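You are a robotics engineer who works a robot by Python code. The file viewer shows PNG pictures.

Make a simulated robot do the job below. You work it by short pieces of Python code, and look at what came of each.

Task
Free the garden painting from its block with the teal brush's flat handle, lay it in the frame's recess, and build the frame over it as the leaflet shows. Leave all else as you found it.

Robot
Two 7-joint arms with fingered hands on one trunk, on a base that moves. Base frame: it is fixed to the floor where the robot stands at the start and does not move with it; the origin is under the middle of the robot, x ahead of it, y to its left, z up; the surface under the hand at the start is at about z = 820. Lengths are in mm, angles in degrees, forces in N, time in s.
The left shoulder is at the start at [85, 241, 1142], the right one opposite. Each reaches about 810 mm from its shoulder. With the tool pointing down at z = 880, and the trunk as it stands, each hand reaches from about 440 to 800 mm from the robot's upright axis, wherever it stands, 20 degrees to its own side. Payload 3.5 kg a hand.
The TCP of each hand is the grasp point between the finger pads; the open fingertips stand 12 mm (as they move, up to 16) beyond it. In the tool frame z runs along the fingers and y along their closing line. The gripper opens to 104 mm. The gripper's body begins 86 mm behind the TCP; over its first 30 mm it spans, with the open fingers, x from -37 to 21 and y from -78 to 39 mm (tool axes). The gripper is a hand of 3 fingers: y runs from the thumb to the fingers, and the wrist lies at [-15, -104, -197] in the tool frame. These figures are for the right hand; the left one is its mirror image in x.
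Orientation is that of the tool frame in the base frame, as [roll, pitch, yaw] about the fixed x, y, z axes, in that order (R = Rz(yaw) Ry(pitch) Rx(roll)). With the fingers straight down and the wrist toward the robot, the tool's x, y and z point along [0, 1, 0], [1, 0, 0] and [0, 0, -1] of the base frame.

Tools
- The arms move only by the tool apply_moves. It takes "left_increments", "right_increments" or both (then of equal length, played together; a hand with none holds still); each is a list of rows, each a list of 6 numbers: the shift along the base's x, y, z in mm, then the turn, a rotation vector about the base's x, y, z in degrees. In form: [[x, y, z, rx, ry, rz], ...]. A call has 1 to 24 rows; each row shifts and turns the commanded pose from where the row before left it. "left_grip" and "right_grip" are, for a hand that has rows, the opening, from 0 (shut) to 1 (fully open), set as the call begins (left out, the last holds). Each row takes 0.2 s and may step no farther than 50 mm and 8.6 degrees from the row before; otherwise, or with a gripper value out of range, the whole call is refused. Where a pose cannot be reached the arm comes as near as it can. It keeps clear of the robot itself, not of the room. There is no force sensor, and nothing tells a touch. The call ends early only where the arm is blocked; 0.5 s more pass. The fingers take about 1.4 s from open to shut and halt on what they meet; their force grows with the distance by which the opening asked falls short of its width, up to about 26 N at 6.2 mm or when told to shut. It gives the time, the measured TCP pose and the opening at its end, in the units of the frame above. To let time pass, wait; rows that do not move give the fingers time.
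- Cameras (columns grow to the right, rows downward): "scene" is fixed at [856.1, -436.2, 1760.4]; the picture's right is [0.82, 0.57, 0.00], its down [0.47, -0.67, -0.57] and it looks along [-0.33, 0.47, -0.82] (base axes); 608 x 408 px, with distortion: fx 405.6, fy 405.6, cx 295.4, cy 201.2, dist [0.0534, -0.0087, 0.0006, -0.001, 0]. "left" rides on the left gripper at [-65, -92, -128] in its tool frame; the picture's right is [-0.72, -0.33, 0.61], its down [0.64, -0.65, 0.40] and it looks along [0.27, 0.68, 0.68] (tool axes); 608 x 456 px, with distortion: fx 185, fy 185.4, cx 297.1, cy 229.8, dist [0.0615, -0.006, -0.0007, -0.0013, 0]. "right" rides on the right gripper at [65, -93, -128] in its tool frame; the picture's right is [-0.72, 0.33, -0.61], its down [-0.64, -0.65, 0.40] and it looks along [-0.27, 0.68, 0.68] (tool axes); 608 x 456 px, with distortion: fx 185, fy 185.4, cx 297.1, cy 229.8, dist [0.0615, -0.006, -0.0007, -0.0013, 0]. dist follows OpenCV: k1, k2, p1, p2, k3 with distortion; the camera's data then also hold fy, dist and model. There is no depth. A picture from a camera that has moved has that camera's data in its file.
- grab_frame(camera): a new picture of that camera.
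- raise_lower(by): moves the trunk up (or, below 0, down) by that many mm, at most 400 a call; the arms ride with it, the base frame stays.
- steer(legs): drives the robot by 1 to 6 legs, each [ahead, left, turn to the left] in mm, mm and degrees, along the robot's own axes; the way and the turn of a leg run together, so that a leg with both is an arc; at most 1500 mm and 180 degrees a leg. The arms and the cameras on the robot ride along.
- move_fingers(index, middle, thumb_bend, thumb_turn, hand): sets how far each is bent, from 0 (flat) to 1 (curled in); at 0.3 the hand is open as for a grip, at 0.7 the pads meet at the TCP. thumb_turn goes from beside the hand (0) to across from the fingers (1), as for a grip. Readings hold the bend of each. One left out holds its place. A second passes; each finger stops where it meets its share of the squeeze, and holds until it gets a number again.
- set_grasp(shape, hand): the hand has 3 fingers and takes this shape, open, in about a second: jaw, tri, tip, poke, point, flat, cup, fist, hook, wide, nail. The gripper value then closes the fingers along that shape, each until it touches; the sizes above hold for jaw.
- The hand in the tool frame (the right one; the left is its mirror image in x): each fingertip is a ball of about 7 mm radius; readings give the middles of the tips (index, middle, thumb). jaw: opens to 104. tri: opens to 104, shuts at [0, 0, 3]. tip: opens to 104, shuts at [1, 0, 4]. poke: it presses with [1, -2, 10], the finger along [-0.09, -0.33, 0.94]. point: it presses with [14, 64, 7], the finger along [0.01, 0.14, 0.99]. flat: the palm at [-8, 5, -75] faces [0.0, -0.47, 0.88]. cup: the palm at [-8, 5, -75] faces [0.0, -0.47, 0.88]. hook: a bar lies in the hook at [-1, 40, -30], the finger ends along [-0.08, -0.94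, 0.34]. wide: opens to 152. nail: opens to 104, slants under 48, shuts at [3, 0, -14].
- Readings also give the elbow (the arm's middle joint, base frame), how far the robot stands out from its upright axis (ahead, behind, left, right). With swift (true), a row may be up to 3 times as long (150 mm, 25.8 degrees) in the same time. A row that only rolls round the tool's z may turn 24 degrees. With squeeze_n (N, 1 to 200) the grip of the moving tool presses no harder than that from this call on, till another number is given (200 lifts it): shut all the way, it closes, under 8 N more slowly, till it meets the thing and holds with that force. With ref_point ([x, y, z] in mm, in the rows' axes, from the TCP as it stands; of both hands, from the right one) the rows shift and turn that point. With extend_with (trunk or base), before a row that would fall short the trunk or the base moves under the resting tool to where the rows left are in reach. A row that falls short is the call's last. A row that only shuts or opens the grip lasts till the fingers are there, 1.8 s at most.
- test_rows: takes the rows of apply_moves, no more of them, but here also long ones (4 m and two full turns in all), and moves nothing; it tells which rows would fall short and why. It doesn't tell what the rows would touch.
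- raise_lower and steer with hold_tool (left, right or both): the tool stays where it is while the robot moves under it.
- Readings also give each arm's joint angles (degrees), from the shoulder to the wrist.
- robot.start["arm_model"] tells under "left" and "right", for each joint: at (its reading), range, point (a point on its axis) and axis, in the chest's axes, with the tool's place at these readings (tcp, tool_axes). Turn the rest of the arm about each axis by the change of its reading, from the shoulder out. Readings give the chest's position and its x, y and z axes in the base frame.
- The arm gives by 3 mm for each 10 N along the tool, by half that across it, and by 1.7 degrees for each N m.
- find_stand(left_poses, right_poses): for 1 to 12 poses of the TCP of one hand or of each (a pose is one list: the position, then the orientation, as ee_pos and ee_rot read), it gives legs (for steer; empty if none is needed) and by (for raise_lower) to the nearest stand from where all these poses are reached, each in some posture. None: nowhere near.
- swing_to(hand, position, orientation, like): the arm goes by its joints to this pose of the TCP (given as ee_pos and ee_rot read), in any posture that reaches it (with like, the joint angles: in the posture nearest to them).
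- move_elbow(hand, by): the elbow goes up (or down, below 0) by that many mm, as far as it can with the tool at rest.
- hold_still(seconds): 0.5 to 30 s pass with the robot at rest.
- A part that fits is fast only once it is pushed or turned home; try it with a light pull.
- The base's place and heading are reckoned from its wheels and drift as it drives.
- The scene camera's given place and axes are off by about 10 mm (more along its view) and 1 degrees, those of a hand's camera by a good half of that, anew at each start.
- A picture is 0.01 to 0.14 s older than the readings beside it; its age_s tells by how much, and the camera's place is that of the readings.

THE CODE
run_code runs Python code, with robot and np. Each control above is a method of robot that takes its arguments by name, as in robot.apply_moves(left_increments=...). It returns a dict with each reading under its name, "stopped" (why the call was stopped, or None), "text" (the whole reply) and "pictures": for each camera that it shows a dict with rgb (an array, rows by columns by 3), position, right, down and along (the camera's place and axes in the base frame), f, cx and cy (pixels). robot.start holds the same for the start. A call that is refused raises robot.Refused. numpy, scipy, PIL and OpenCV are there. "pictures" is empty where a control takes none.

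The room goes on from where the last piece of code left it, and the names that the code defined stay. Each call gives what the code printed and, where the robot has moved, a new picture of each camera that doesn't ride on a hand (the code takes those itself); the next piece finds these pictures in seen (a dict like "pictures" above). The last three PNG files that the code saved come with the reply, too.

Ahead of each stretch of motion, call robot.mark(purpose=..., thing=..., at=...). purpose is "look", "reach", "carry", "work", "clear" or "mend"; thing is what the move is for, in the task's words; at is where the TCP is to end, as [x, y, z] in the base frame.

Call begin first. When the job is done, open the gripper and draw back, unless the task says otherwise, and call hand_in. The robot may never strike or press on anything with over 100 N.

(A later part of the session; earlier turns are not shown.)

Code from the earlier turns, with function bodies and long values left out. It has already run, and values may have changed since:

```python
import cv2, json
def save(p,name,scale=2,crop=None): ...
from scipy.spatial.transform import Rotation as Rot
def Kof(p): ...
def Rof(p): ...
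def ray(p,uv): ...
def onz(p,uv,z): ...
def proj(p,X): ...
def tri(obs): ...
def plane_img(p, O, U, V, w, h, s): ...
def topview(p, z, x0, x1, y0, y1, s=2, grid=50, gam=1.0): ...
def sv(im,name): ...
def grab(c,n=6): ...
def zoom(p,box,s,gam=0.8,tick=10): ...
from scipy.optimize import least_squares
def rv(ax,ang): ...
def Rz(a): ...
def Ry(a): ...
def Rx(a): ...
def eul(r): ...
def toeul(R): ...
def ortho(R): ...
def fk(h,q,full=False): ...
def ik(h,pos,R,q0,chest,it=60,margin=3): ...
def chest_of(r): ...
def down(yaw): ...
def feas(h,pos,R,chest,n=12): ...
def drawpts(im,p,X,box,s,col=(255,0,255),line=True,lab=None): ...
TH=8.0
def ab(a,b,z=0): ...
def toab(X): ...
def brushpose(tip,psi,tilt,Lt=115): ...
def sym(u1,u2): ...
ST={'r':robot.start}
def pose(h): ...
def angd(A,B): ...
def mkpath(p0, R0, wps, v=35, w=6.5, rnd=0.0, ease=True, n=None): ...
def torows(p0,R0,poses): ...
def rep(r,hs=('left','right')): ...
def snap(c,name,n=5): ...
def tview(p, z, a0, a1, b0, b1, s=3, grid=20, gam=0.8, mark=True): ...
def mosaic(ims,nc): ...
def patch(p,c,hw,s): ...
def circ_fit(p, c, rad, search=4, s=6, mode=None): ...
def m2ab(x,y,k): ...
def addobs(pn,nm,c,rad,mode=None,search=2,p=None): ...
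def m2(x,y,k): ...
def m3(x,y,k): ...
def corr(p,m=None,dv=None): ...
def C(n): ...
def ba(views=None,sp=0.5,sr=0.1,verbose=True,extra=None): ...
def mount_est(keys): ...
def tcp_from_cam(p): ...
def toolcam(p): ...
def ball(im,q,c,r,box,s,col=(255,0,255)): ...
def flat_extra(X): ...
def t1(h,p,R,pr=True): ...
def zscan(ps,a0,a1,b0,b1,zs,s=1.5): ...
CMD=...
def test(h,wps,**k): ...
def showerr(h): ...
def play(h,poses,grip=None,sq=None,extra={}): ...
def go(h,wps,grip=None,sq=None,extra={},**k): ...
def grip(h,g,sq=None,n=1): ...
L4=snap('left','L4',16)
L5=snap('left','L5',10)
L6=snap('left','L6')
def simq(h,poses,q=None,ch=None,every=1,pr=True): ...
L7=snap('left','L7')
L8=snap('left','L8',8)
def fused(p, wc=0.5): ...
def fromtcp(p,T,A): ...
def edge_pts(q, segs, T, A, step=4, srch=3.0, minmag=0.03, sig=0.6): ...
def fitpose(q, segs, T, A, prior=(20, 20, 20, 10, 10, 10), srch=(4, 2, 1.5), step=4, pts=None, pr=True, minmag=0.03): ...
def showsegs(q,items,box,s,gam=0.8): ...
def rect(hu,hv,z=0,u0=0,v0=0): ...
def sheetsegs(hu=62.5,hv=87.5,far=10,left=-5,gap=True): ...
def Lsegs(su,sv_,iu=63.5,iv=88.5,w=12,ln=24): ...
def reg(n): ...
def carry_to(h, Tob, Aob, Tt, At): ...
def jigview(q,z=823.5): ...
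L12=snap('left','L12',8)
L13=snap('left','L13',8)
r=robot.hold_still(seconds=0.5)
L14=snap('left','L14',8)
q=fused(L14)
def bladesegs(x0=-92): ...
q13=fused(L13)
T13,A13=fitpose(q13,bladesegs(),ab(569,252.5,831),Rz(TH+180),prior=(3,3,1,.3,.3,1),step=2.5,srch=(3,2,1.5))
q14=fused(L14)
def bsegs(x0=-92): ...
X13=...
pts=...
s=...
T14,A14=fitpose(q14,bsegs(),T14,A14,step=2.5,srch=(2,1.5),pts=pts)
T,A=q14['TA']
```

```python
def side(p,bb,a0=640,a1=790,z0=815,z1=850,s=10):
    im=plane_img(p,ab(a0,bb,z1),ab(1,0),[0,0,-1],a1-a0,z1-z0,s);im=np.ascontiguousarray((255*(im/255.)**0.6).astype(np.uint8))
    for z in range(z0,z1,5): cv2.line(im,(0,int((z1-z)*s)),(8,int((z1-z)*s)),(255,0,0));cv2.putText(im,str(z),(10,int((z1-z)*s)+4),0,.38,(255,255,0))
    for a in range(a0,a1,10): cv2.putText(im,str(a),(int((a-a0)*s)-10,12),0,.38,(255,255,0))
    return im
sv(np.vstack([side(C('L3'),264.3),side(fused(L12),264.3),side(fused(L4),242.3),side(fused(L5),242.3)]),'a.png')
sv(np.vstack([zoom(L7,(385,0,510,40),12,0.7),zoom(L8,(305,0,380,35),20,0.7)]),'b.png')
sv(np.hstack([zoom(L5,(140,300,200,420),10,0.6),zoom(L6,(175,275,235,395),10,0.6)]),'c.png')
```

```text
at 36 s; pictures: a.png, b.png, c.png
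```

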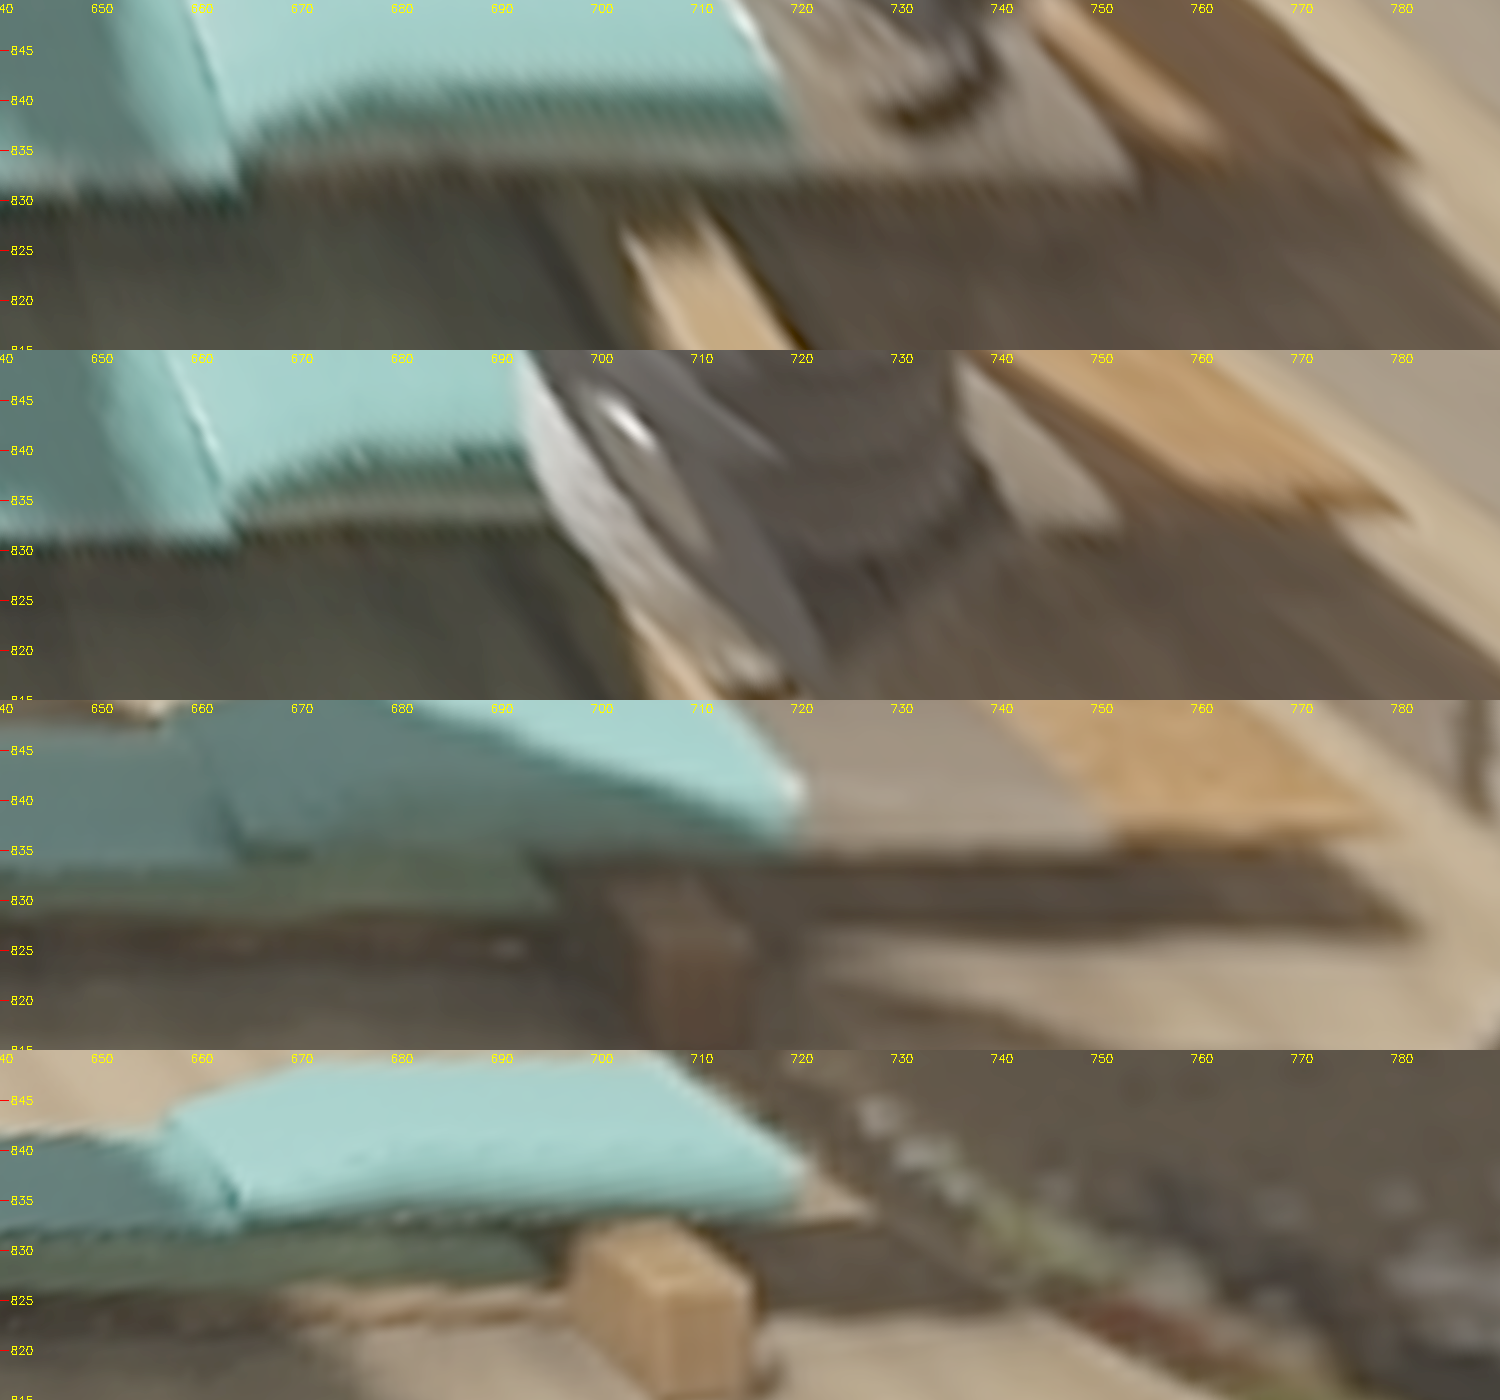

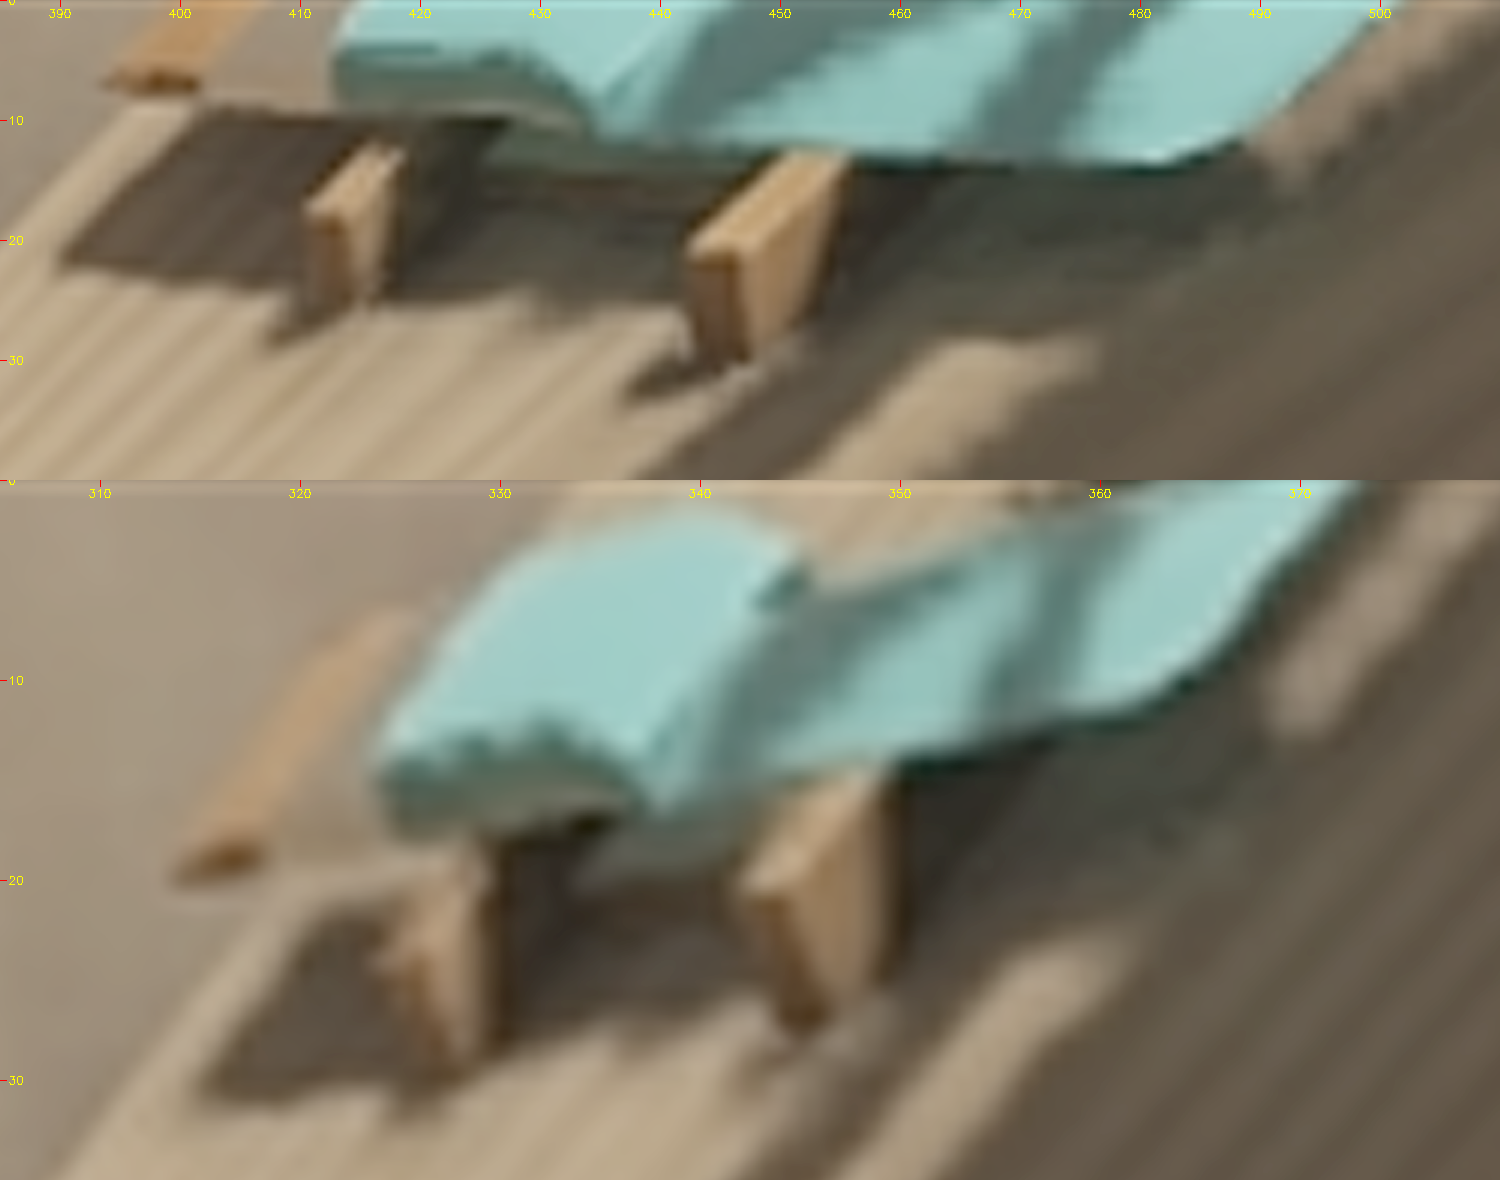

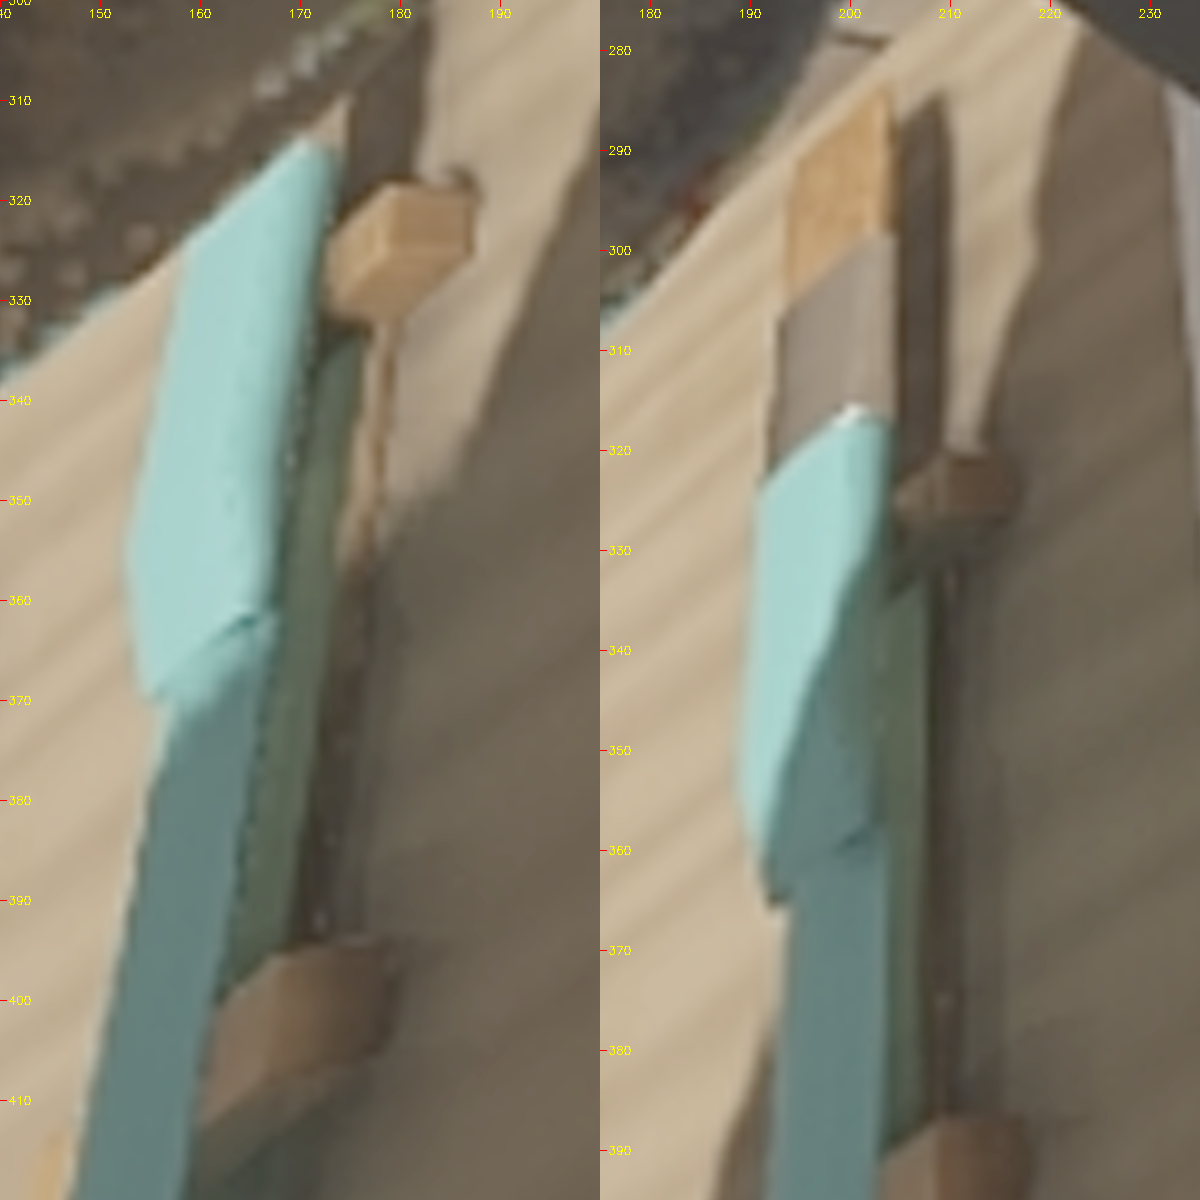

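```python
robot.mark(purpose='mend',thing='teal brush',at=ab(640,258,842).round().tolist())
Tt,At=ab(524,252,846),Rz(TH+180+5)
w=carry_to('left',T14,A14,Tt,At)
p,R=CMD['left'];print(toab(w[0]),toeul(w[1]))
wp=[(p+ab(-4,0,10),R),w]
t=test('left',wp,v=14,w=3,rnd=0.5)
if 'every row' in t['text']:
    Trel=(R.T@(T14-p),R.T@A14)
    r=go('left',wp,v=14,w=3,rnd=0.5);print(r['left_fingertips'])
    L15=snap('left','L15',8);q=fused(L15)
    sv(zoom(L15,(240,100,440,340),6),'a.png');sv(tview(q,830,560,760,215,300,6,10),'b.png')
```

```text
[637.81797107 257.81667128 846.70722513] [-171.80395548  -23.9838903     5.79104202]
6 every row is in reach
t 37.1 stopped None base [-1.9, -2.5, 0.1] chest [65.1, -0.6, 1147.2]
  left [595.6, 346.0, 846.9] [-171.5, -24.1, 5.6] w 14.7 q [-51.6, 140.1, 16.1, 82.3, 8.7, 25.2, 50.1] elb [307.0, 429.2, 1229.9]
  ab [638.  259.7 846.9] err [0.1 1.9 0.2] [ 0.27 -0.13 -0.07]
[[-5.7, 9.0, 3.6], [10.6, 13.2, 3.8], [-2.0, -17.2, 2.1]]
at 37 s; pictures: scene, a.png, b.png
```

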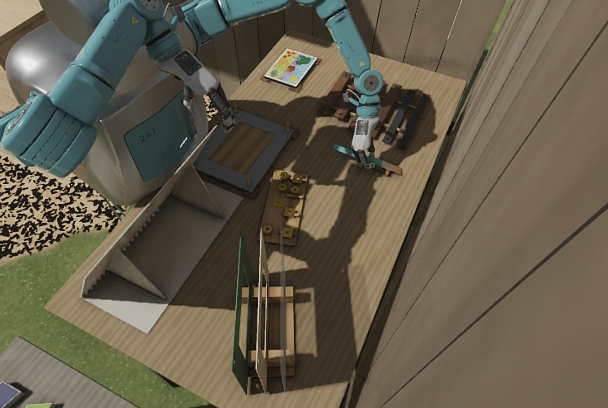

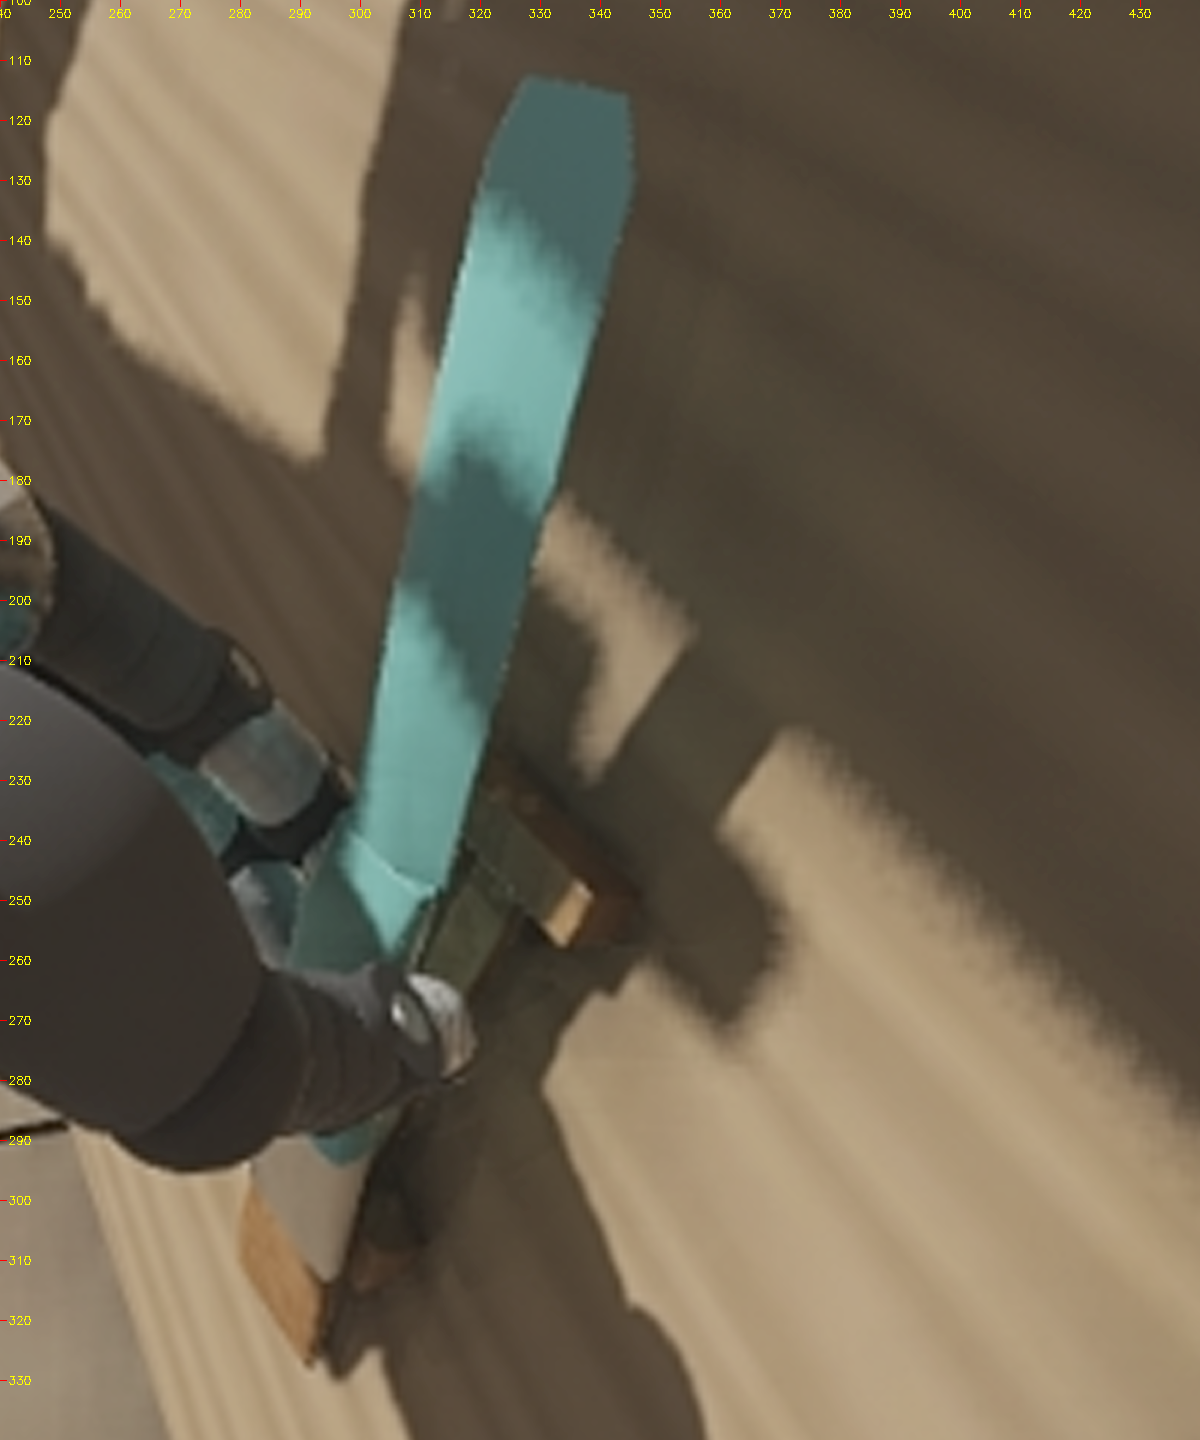

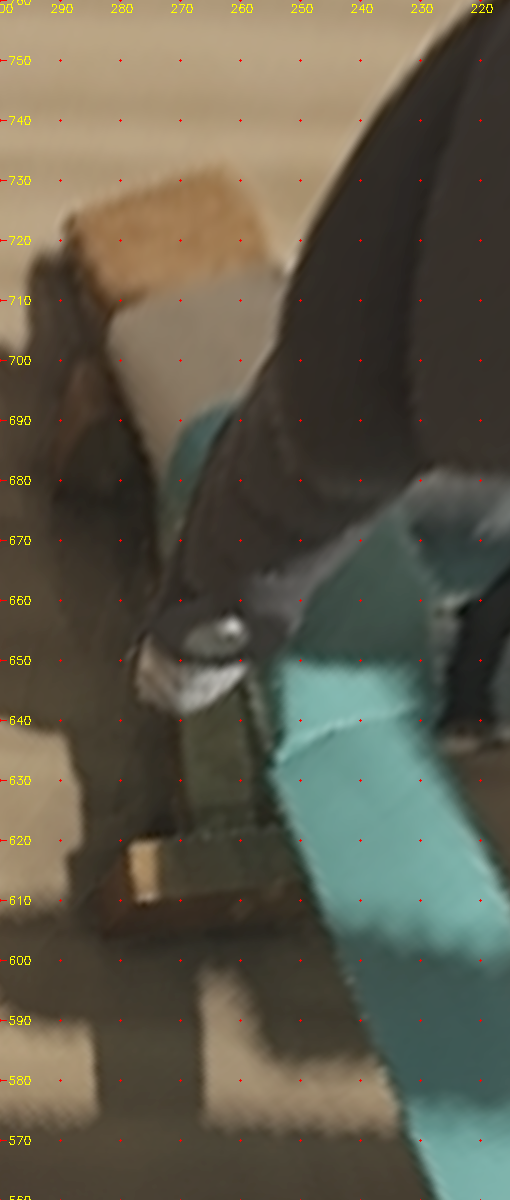

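```python
q15=fused(L15);save(L15,'a.png',2)
def brushfit(q,uvs,T0,A0,extra=[],prior=(20,20,20,10,10,10)):
    pts=[(np.array(X13[k]),np.array(u,float)) for k,u in uvs.items()]+extra
    s=least_squares(lambda x:np.r_[np.concatenate([proj(q,T0+x[:3]+Rot.from_rotvec(x[3:]).as_matrix()@A0@a)[0]-b for a,b in pts]),x[3:]*2],np.zeros(6))
    T,A=T0+s.x[:3],Rot.from_rotvec(s.x[3:]).as_matrix()@A0;print(np.round(toab(T),1),np.round(toeul(Rz(-TH)@A),1),np.round(s.fun,1))
    return fitpose(q,bsegs(),T,A,step=2.5,srch=(2,1.5),pts=pts,prior=prior)
T15,A15=brushfit(q15,{'t1':(328.4,112.3),'t2':(344.5,115.7),'e2':(314.3,247.8)},Tt+[0,0,20],At@Ry(-10),extra=[(np.array([-211,-12.8,4.]),np.array([292,327.5]))])
T,A=q15['TA']
for t in ST['r']['left_fingertips']: print(np.round((T+A@np.array(t)-T15)@A15,1))
print('rear',toab(T15+A15@[-211,0,4]))
S2=snap('scene','S2');sv(np.hstack([tview(C(k),830,500,790,190,330,4,10) for k in ['S0','S2']]),'b.png')
```

```text
[528.8 245.3 869.7] [   2.5  -13.4 -172. ] [ 0.1 -0.3 -0.1  0.3  0.  -0.1  0.   0.1 -0.1  0.1  0.1]
fit [528.8  245.5  870.29] rpy [   3.94  -13.38 -172.16] n 77 med 0.22 sd [0.07 0.47 0.4  0.35 0.18 0.2 ] seg [0.05, -0.09, 0.95, 0.05, -0.1]
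[-109.7    8.2   -5.4]
[-122.1   15.5    3.1]
[-113.8  -16.3    3.8]
rear [733.03247882 273.89345634 825.33134192]
at 37 s; pictures: a.png, b.png
```

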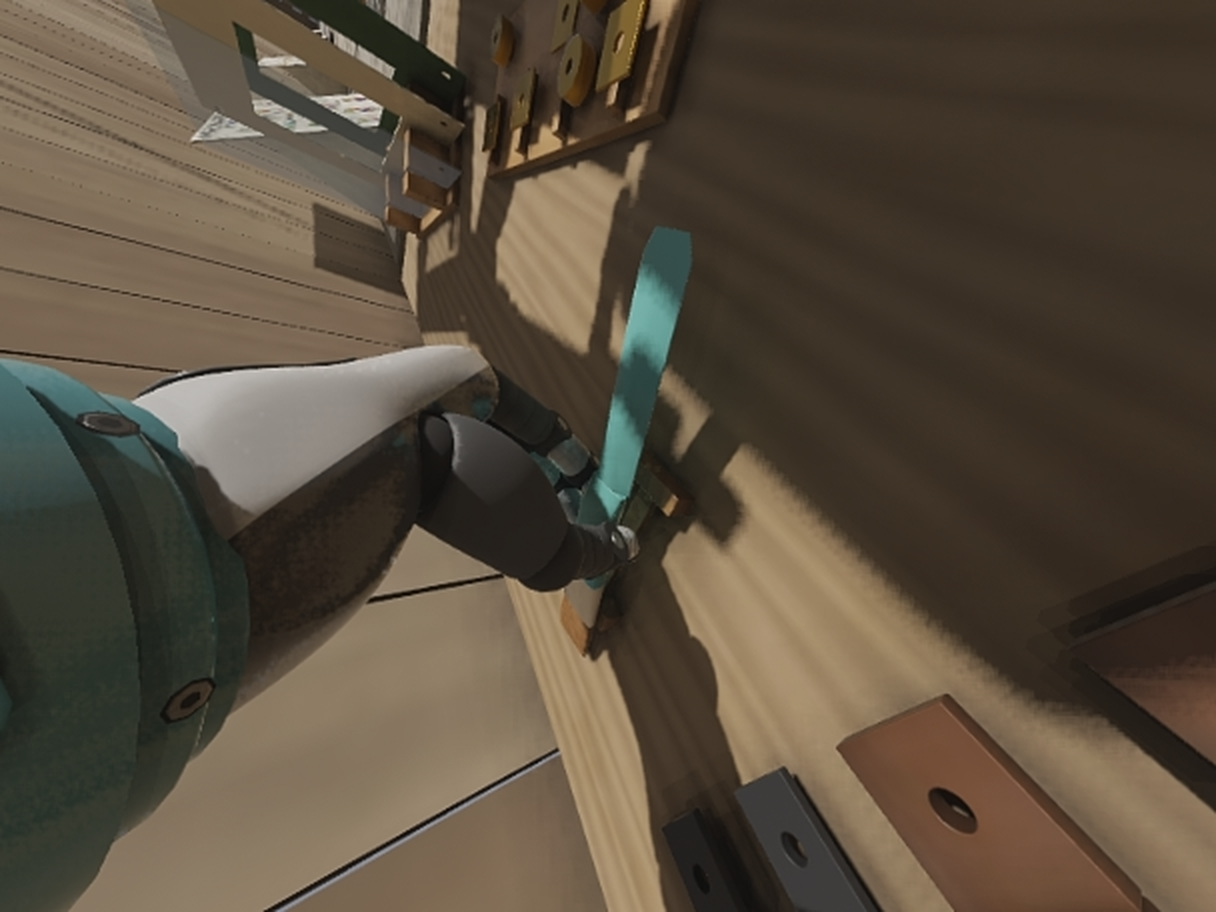

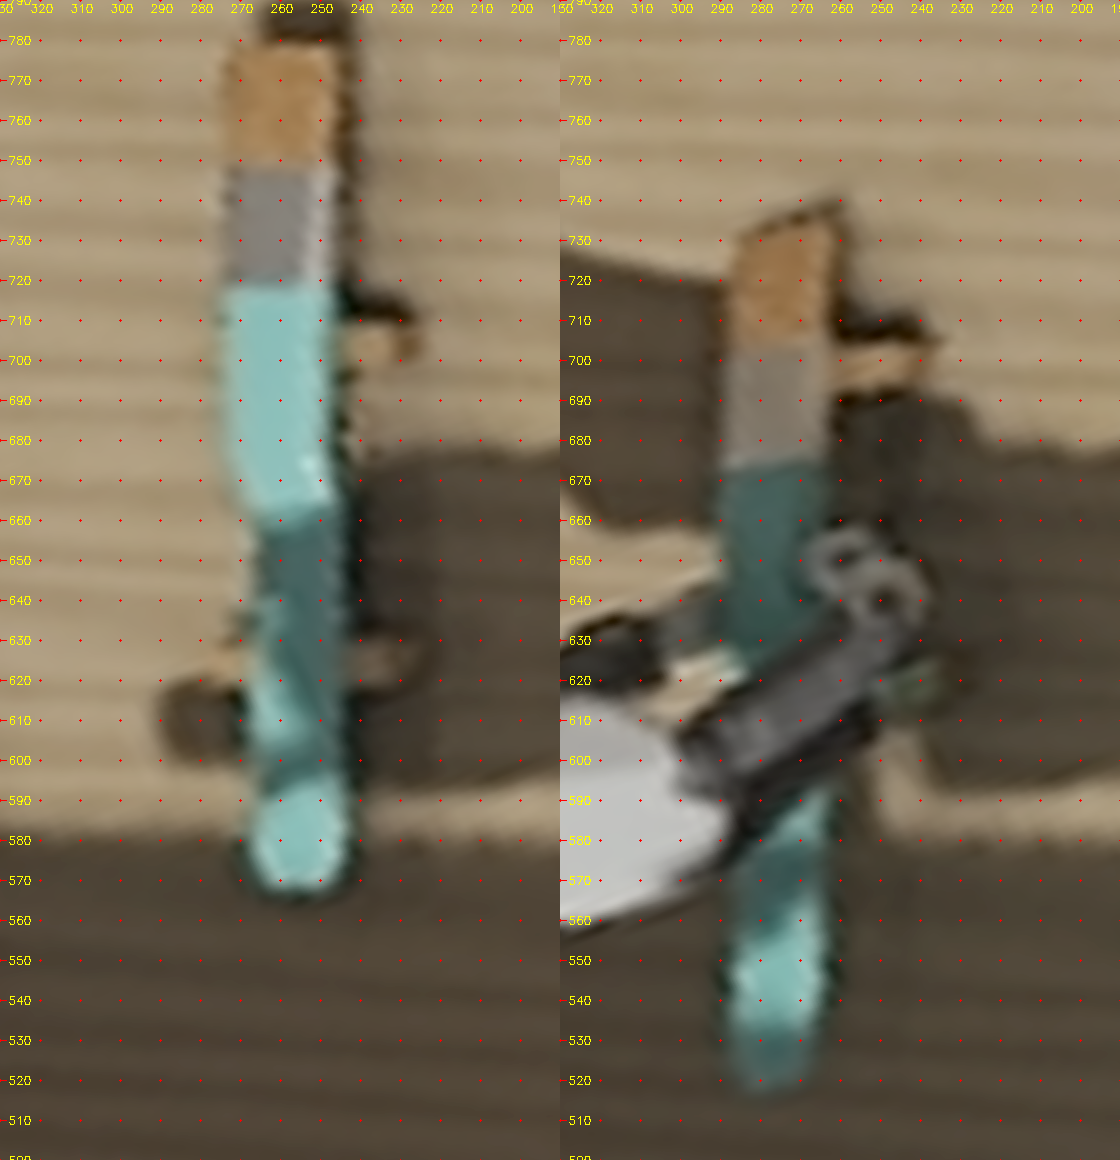

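```python
p,R=CMD['left']
r=play('left',[(p+ab(0,0,-3),R),(p+ab(0,0,-5),R),(p+ab(0,0,-5),R),(p+ab(0,0,-5),R)],grip=0.42)
print(r['left_fingertips'])
L16=snap('left','L16',8);q=fused(L16)
sv(zoom(L16,(240,100,440,340),6),'a.png');sv(tview(q,831,500,760,215,300,5.5,10),'b.png')
```

```text
t 38.4 stopped None base [-1.9, -2.5, 0.1] chest [65.1, -0.6, 1147.2]
  left [596.2, 344.4, 842.6] [-171.5, -24.0, 5.6] w 41.4 q [-52.4, 140.0, 16.5, 82.0, 8.8, 25.1, 49.8] elb [306.5, 427.0, 1227.6]
  ab [638.3 258.1 842.6] err [0.5 0.3 0.9] [ 0.28 -0.03 -0.07]
[[-5.7, 27.4, 4.1], [11.5, 29.3, 4.5], [-1.0, -30.5, 3.2]]
at 38 s; pictures: scene, a.png, b.png
```

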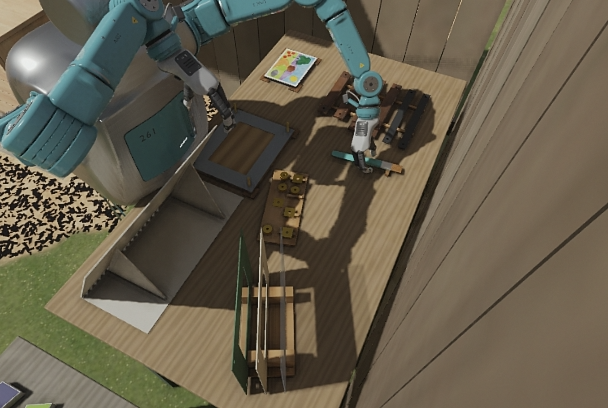

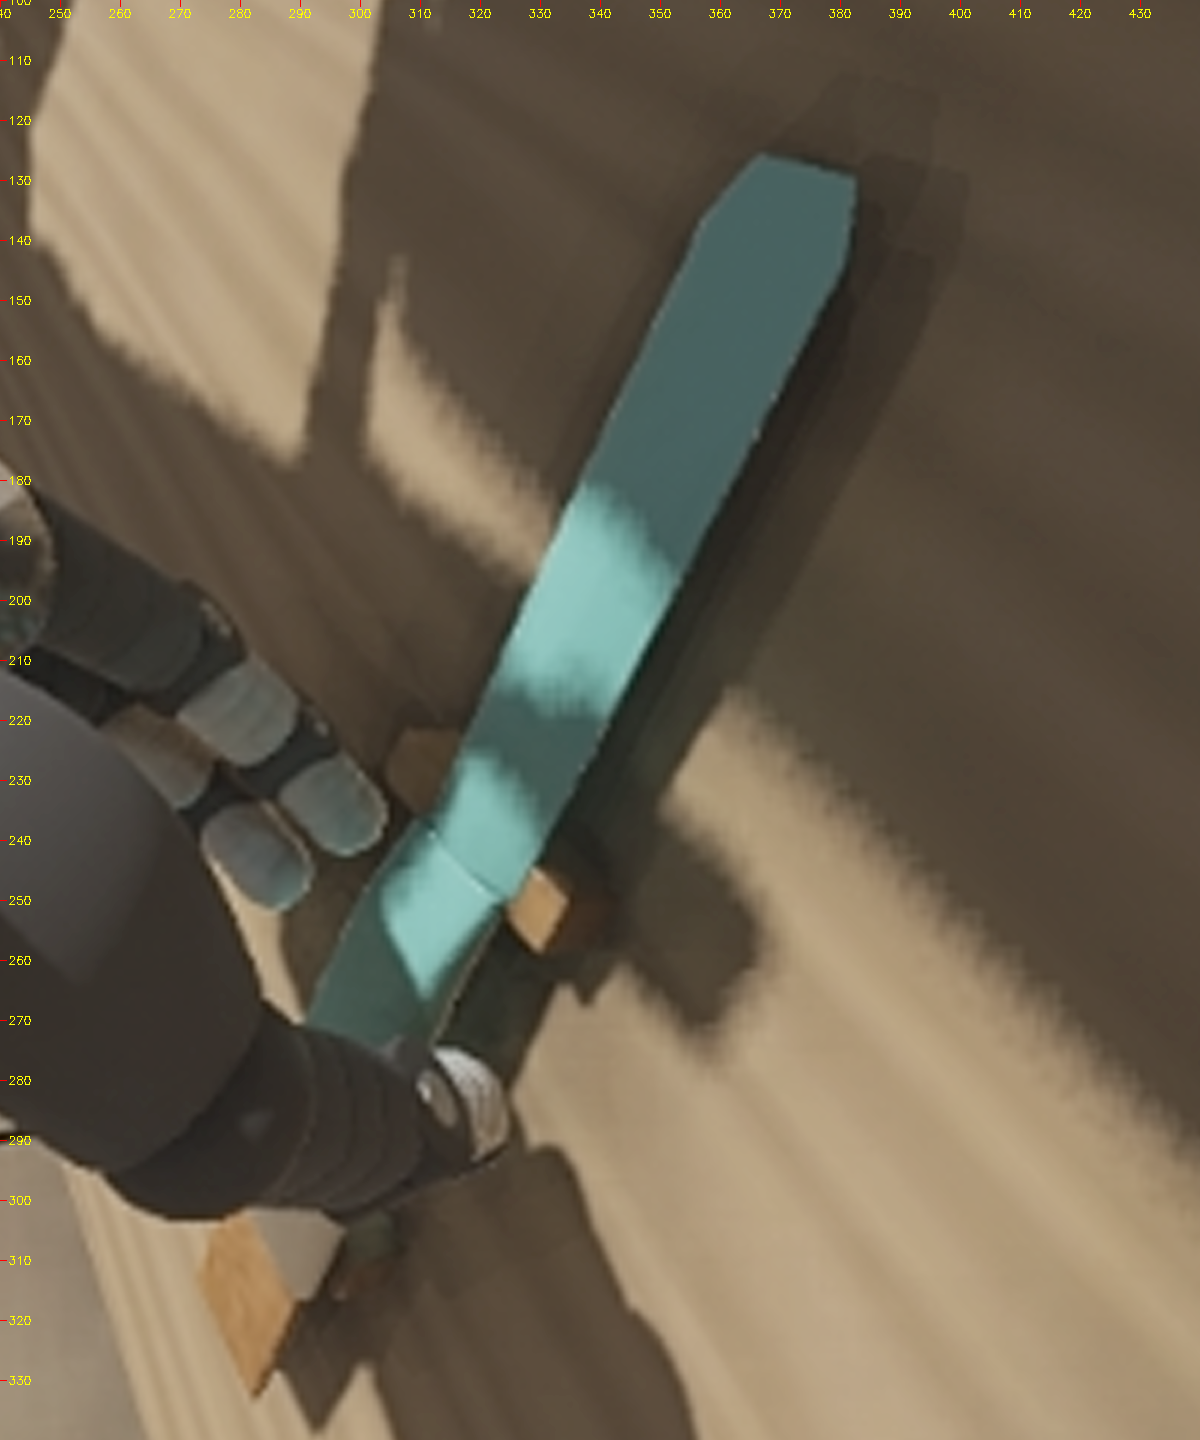

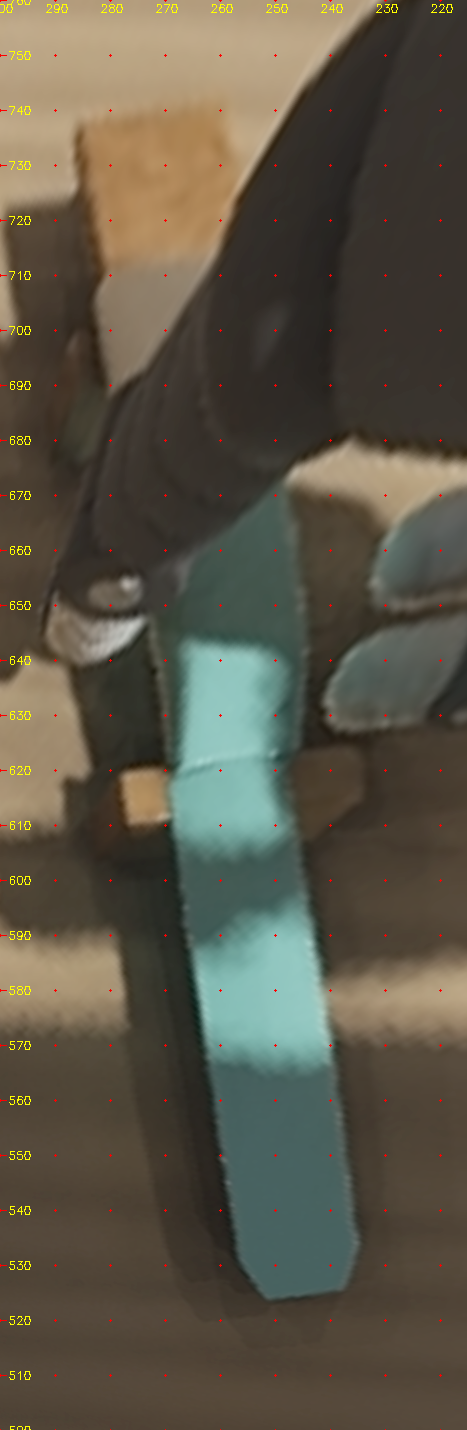

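```python
q16=fused(L16)
T16,A16=fitpose(q16,bsegs(),ab(525,244.6,831.3),Rz(TH+188.3),prior=(3,3,.7,.5,.5,2),step=2.5,srch=(3,2,1.5))
hd=toeul(Rz(-TH)@A16)[2]
c=T16+Rz(TH+hd)@np.array([-125.,0,0]);c[2]=839.6
for tl_ in [0,2,4,6]:
    Rg=down(TH+hd+90)@Ry(tl_);wp=[(c+[0,0,6],Rg),(c,Rg)];t=test('left',wp,v=8,w=5,rnd=0.5)
    if 'every row' in t['text']: break
print(tl_,toab(c))
r=go('left',wp,v=8,w=5,rnd=0.5,grip=0.36)
L17=snap('left','L17',8);q17=fused(L17)
T17,A17=fitpose(q17,bsegs(),T16,A16,prior=(3,3,3,.5,.5,1),step=2.5,srch=(3,2,1.5))
T,A=q17['TA'];print(toab(T))
for t in r['left_fingertips']: print(t,np.round((T+A@np.array(t)-T17)@A17,1))
sv(showsegs(q17,[(bsegs(),T17,A17)],np.array((250,120,480,340)),6),'a.png');sv(tview(q17,831,500,760,215,300,5.5,10),'b.png')
```

```text
fit [524.69 244.85 831.37] rpy [   1.04   -0.52 -171.84] n 76 med 0.15 sd [0.1  0.6  0.7  0.74 0.76 0.67] seg [0.04, -0.34, 0.31, 0.01, -0.01]
8 every row is in reach
0 [648.41884878 262.59602553 839.6       ]
t 40.2 stopped None base [-1.9, -2.5, 0.1] chest [65.1, 0.5, 1144.5]
  left [603.1, 350.5, 846.9] [-179.5, -1.6, 15.9] w 37.0 q [-66.3, 146.2, 21.4, 49.9, 9.2, 59.2, 73.2] elb [342.8, 399.6, 1172.2]
  ab [646.  263.2 846.9] err [-2.4  0.6  7.3] [ 0.72 -1.51 -0.26]
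fit [523.78 242.81 831.06] rpy [   1.     -0.71 -171.52] n 77 med 0.12 sd [0.38 0.84 1.1  0.48 0.53 0.39] seg [0.01, -0.16, 0.26, 0.0, -0.05]
[646.24953657 263.27959718 847.03778052]
[-5.5, 26.1, 4.6] [-118.3   24.    12.1]
[11.1, 26.0, 2.7] [-134.9   24.2   14.6]
[0.7, -26.9, 2.7] [-125.   -28.8   15.6]
at 40 s; pictures: scene, a.png, b.png
```

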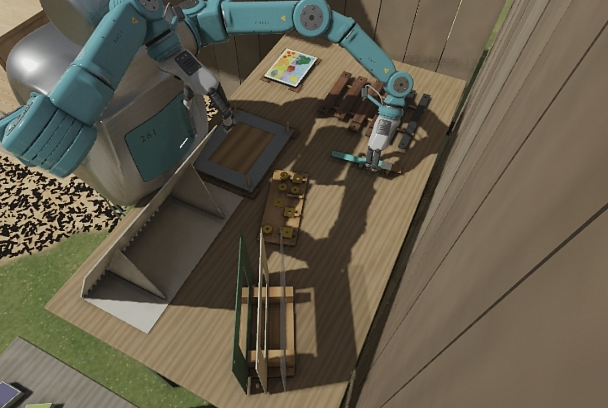

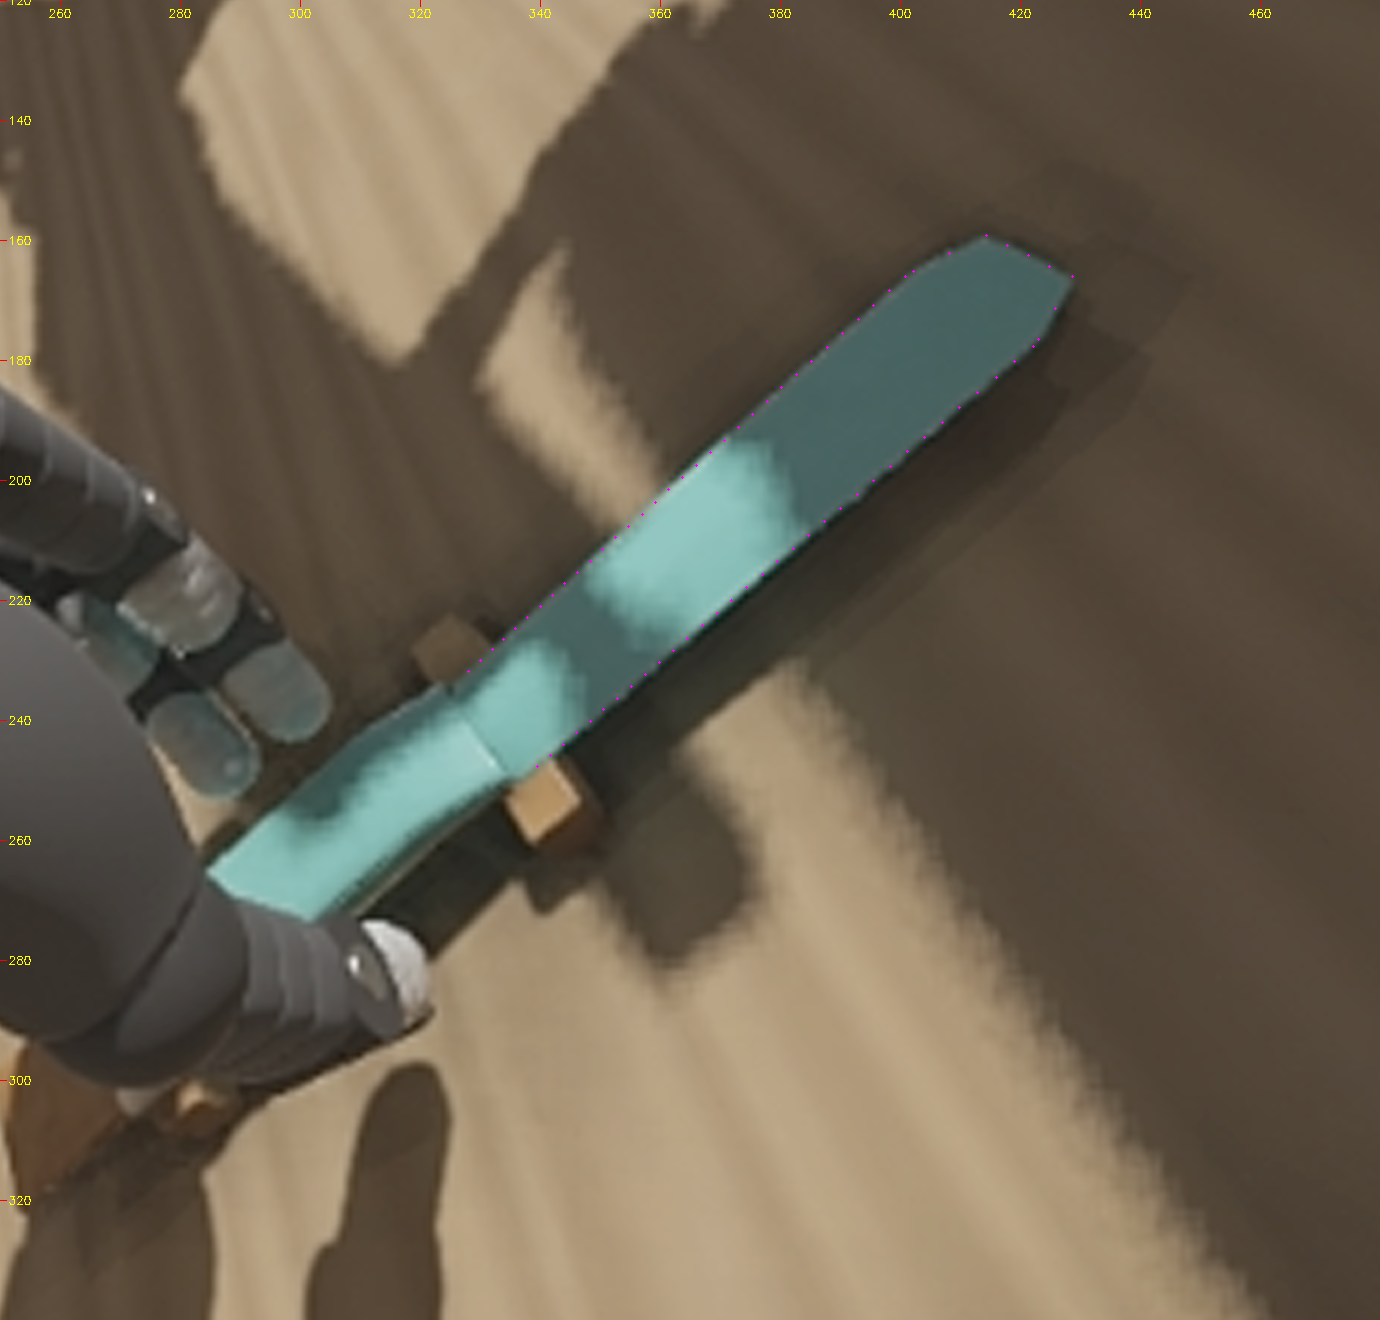

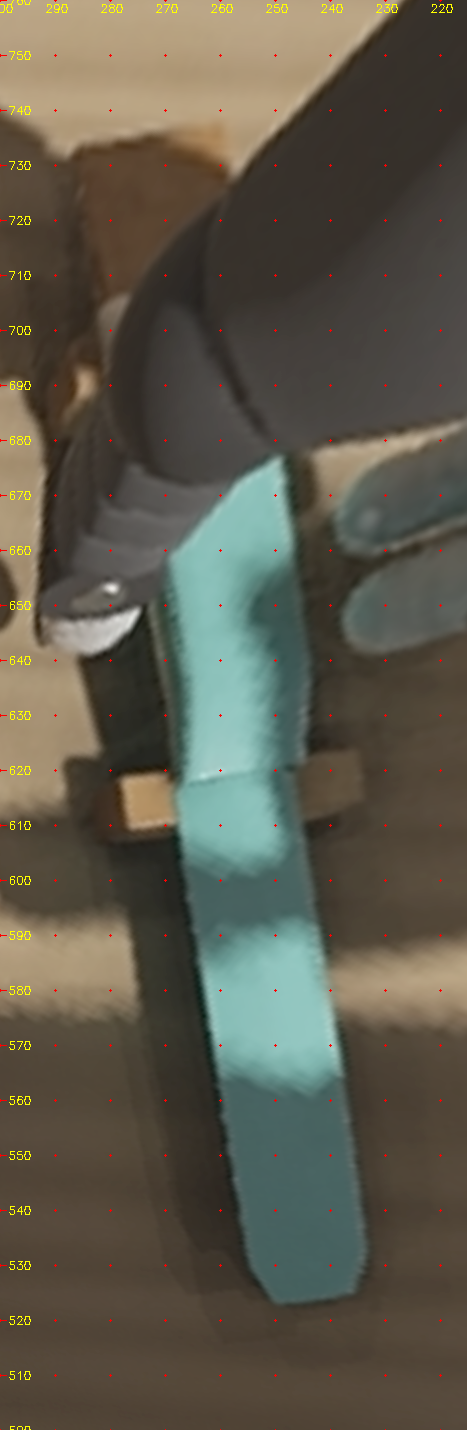

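```python
c=ab(646,261.6,839.8);Rg=down(TH+188.3+90)@Ry(4.5)
r=play('left',[(c+[0,0,4],Rg),(c,Rg)])
L18=snap('left','L18',8);q18=fused(L18)
T18,A18=fitpose(q18,bsegs(),ab(524.3,244,831.2),Rz(TH+188.3),prior=(3,3,1,.3,.3,1),step=2.5,srch=(3,2,1.5))
T,A=q18['TA'];print(toab(T))
for t in r['left_fingertips']: print(t,np.round((T+A@np.array(t)-T18)@A18,1))
im=showsegs(q18,[(bsegs(),T18,A18)],np.array((260,200,380,320)),10)
for t in r['left_fingertips']: ball(im,toolcam(L18),np.array(t),7,np.array((260,200)),10,(255,255,0))
sv(im,'a.png')
```

```text
t 41.1 stopped None base [-1.9, -2.5, 0.1] chest [65.2, 0.3, 1144.4]
  left [601.1, 349.3, 845.9] [-179.5, -6.5, 15.9] w 37.0 q [-62.2, 142.5, 23.1, 59.9, 5.4, 49.7, 71.3] elb [327.3, 417.3, 1187.3]
  ab [643.9 262.2 845.9] err [-2.1  0.6  6.1] [ 0.77 -1.91 -0.35]
fit [524.28 244.54 831.87] rpy [ 1.3000e-01 -6.0000e-02 -1.7113e+02] n 77 med 0.14 sd [0.23 0.64 0.82 0.38 0.29 0.25] seg [0.14, -0.25, 0.39, -0.03, -0.02]
[644.52157131 261.68128013 846.78108213]
[-5.5, 26.1, 4.6] [-116.1   27.6    9.6]
[11.1, 26.0, 2.7] [-132.3   27.8   13.4]
[0.7, -26.9, 2.7] [-122.9  -25.3   12.7]
at 41 s; pictures: scene, a.png
```

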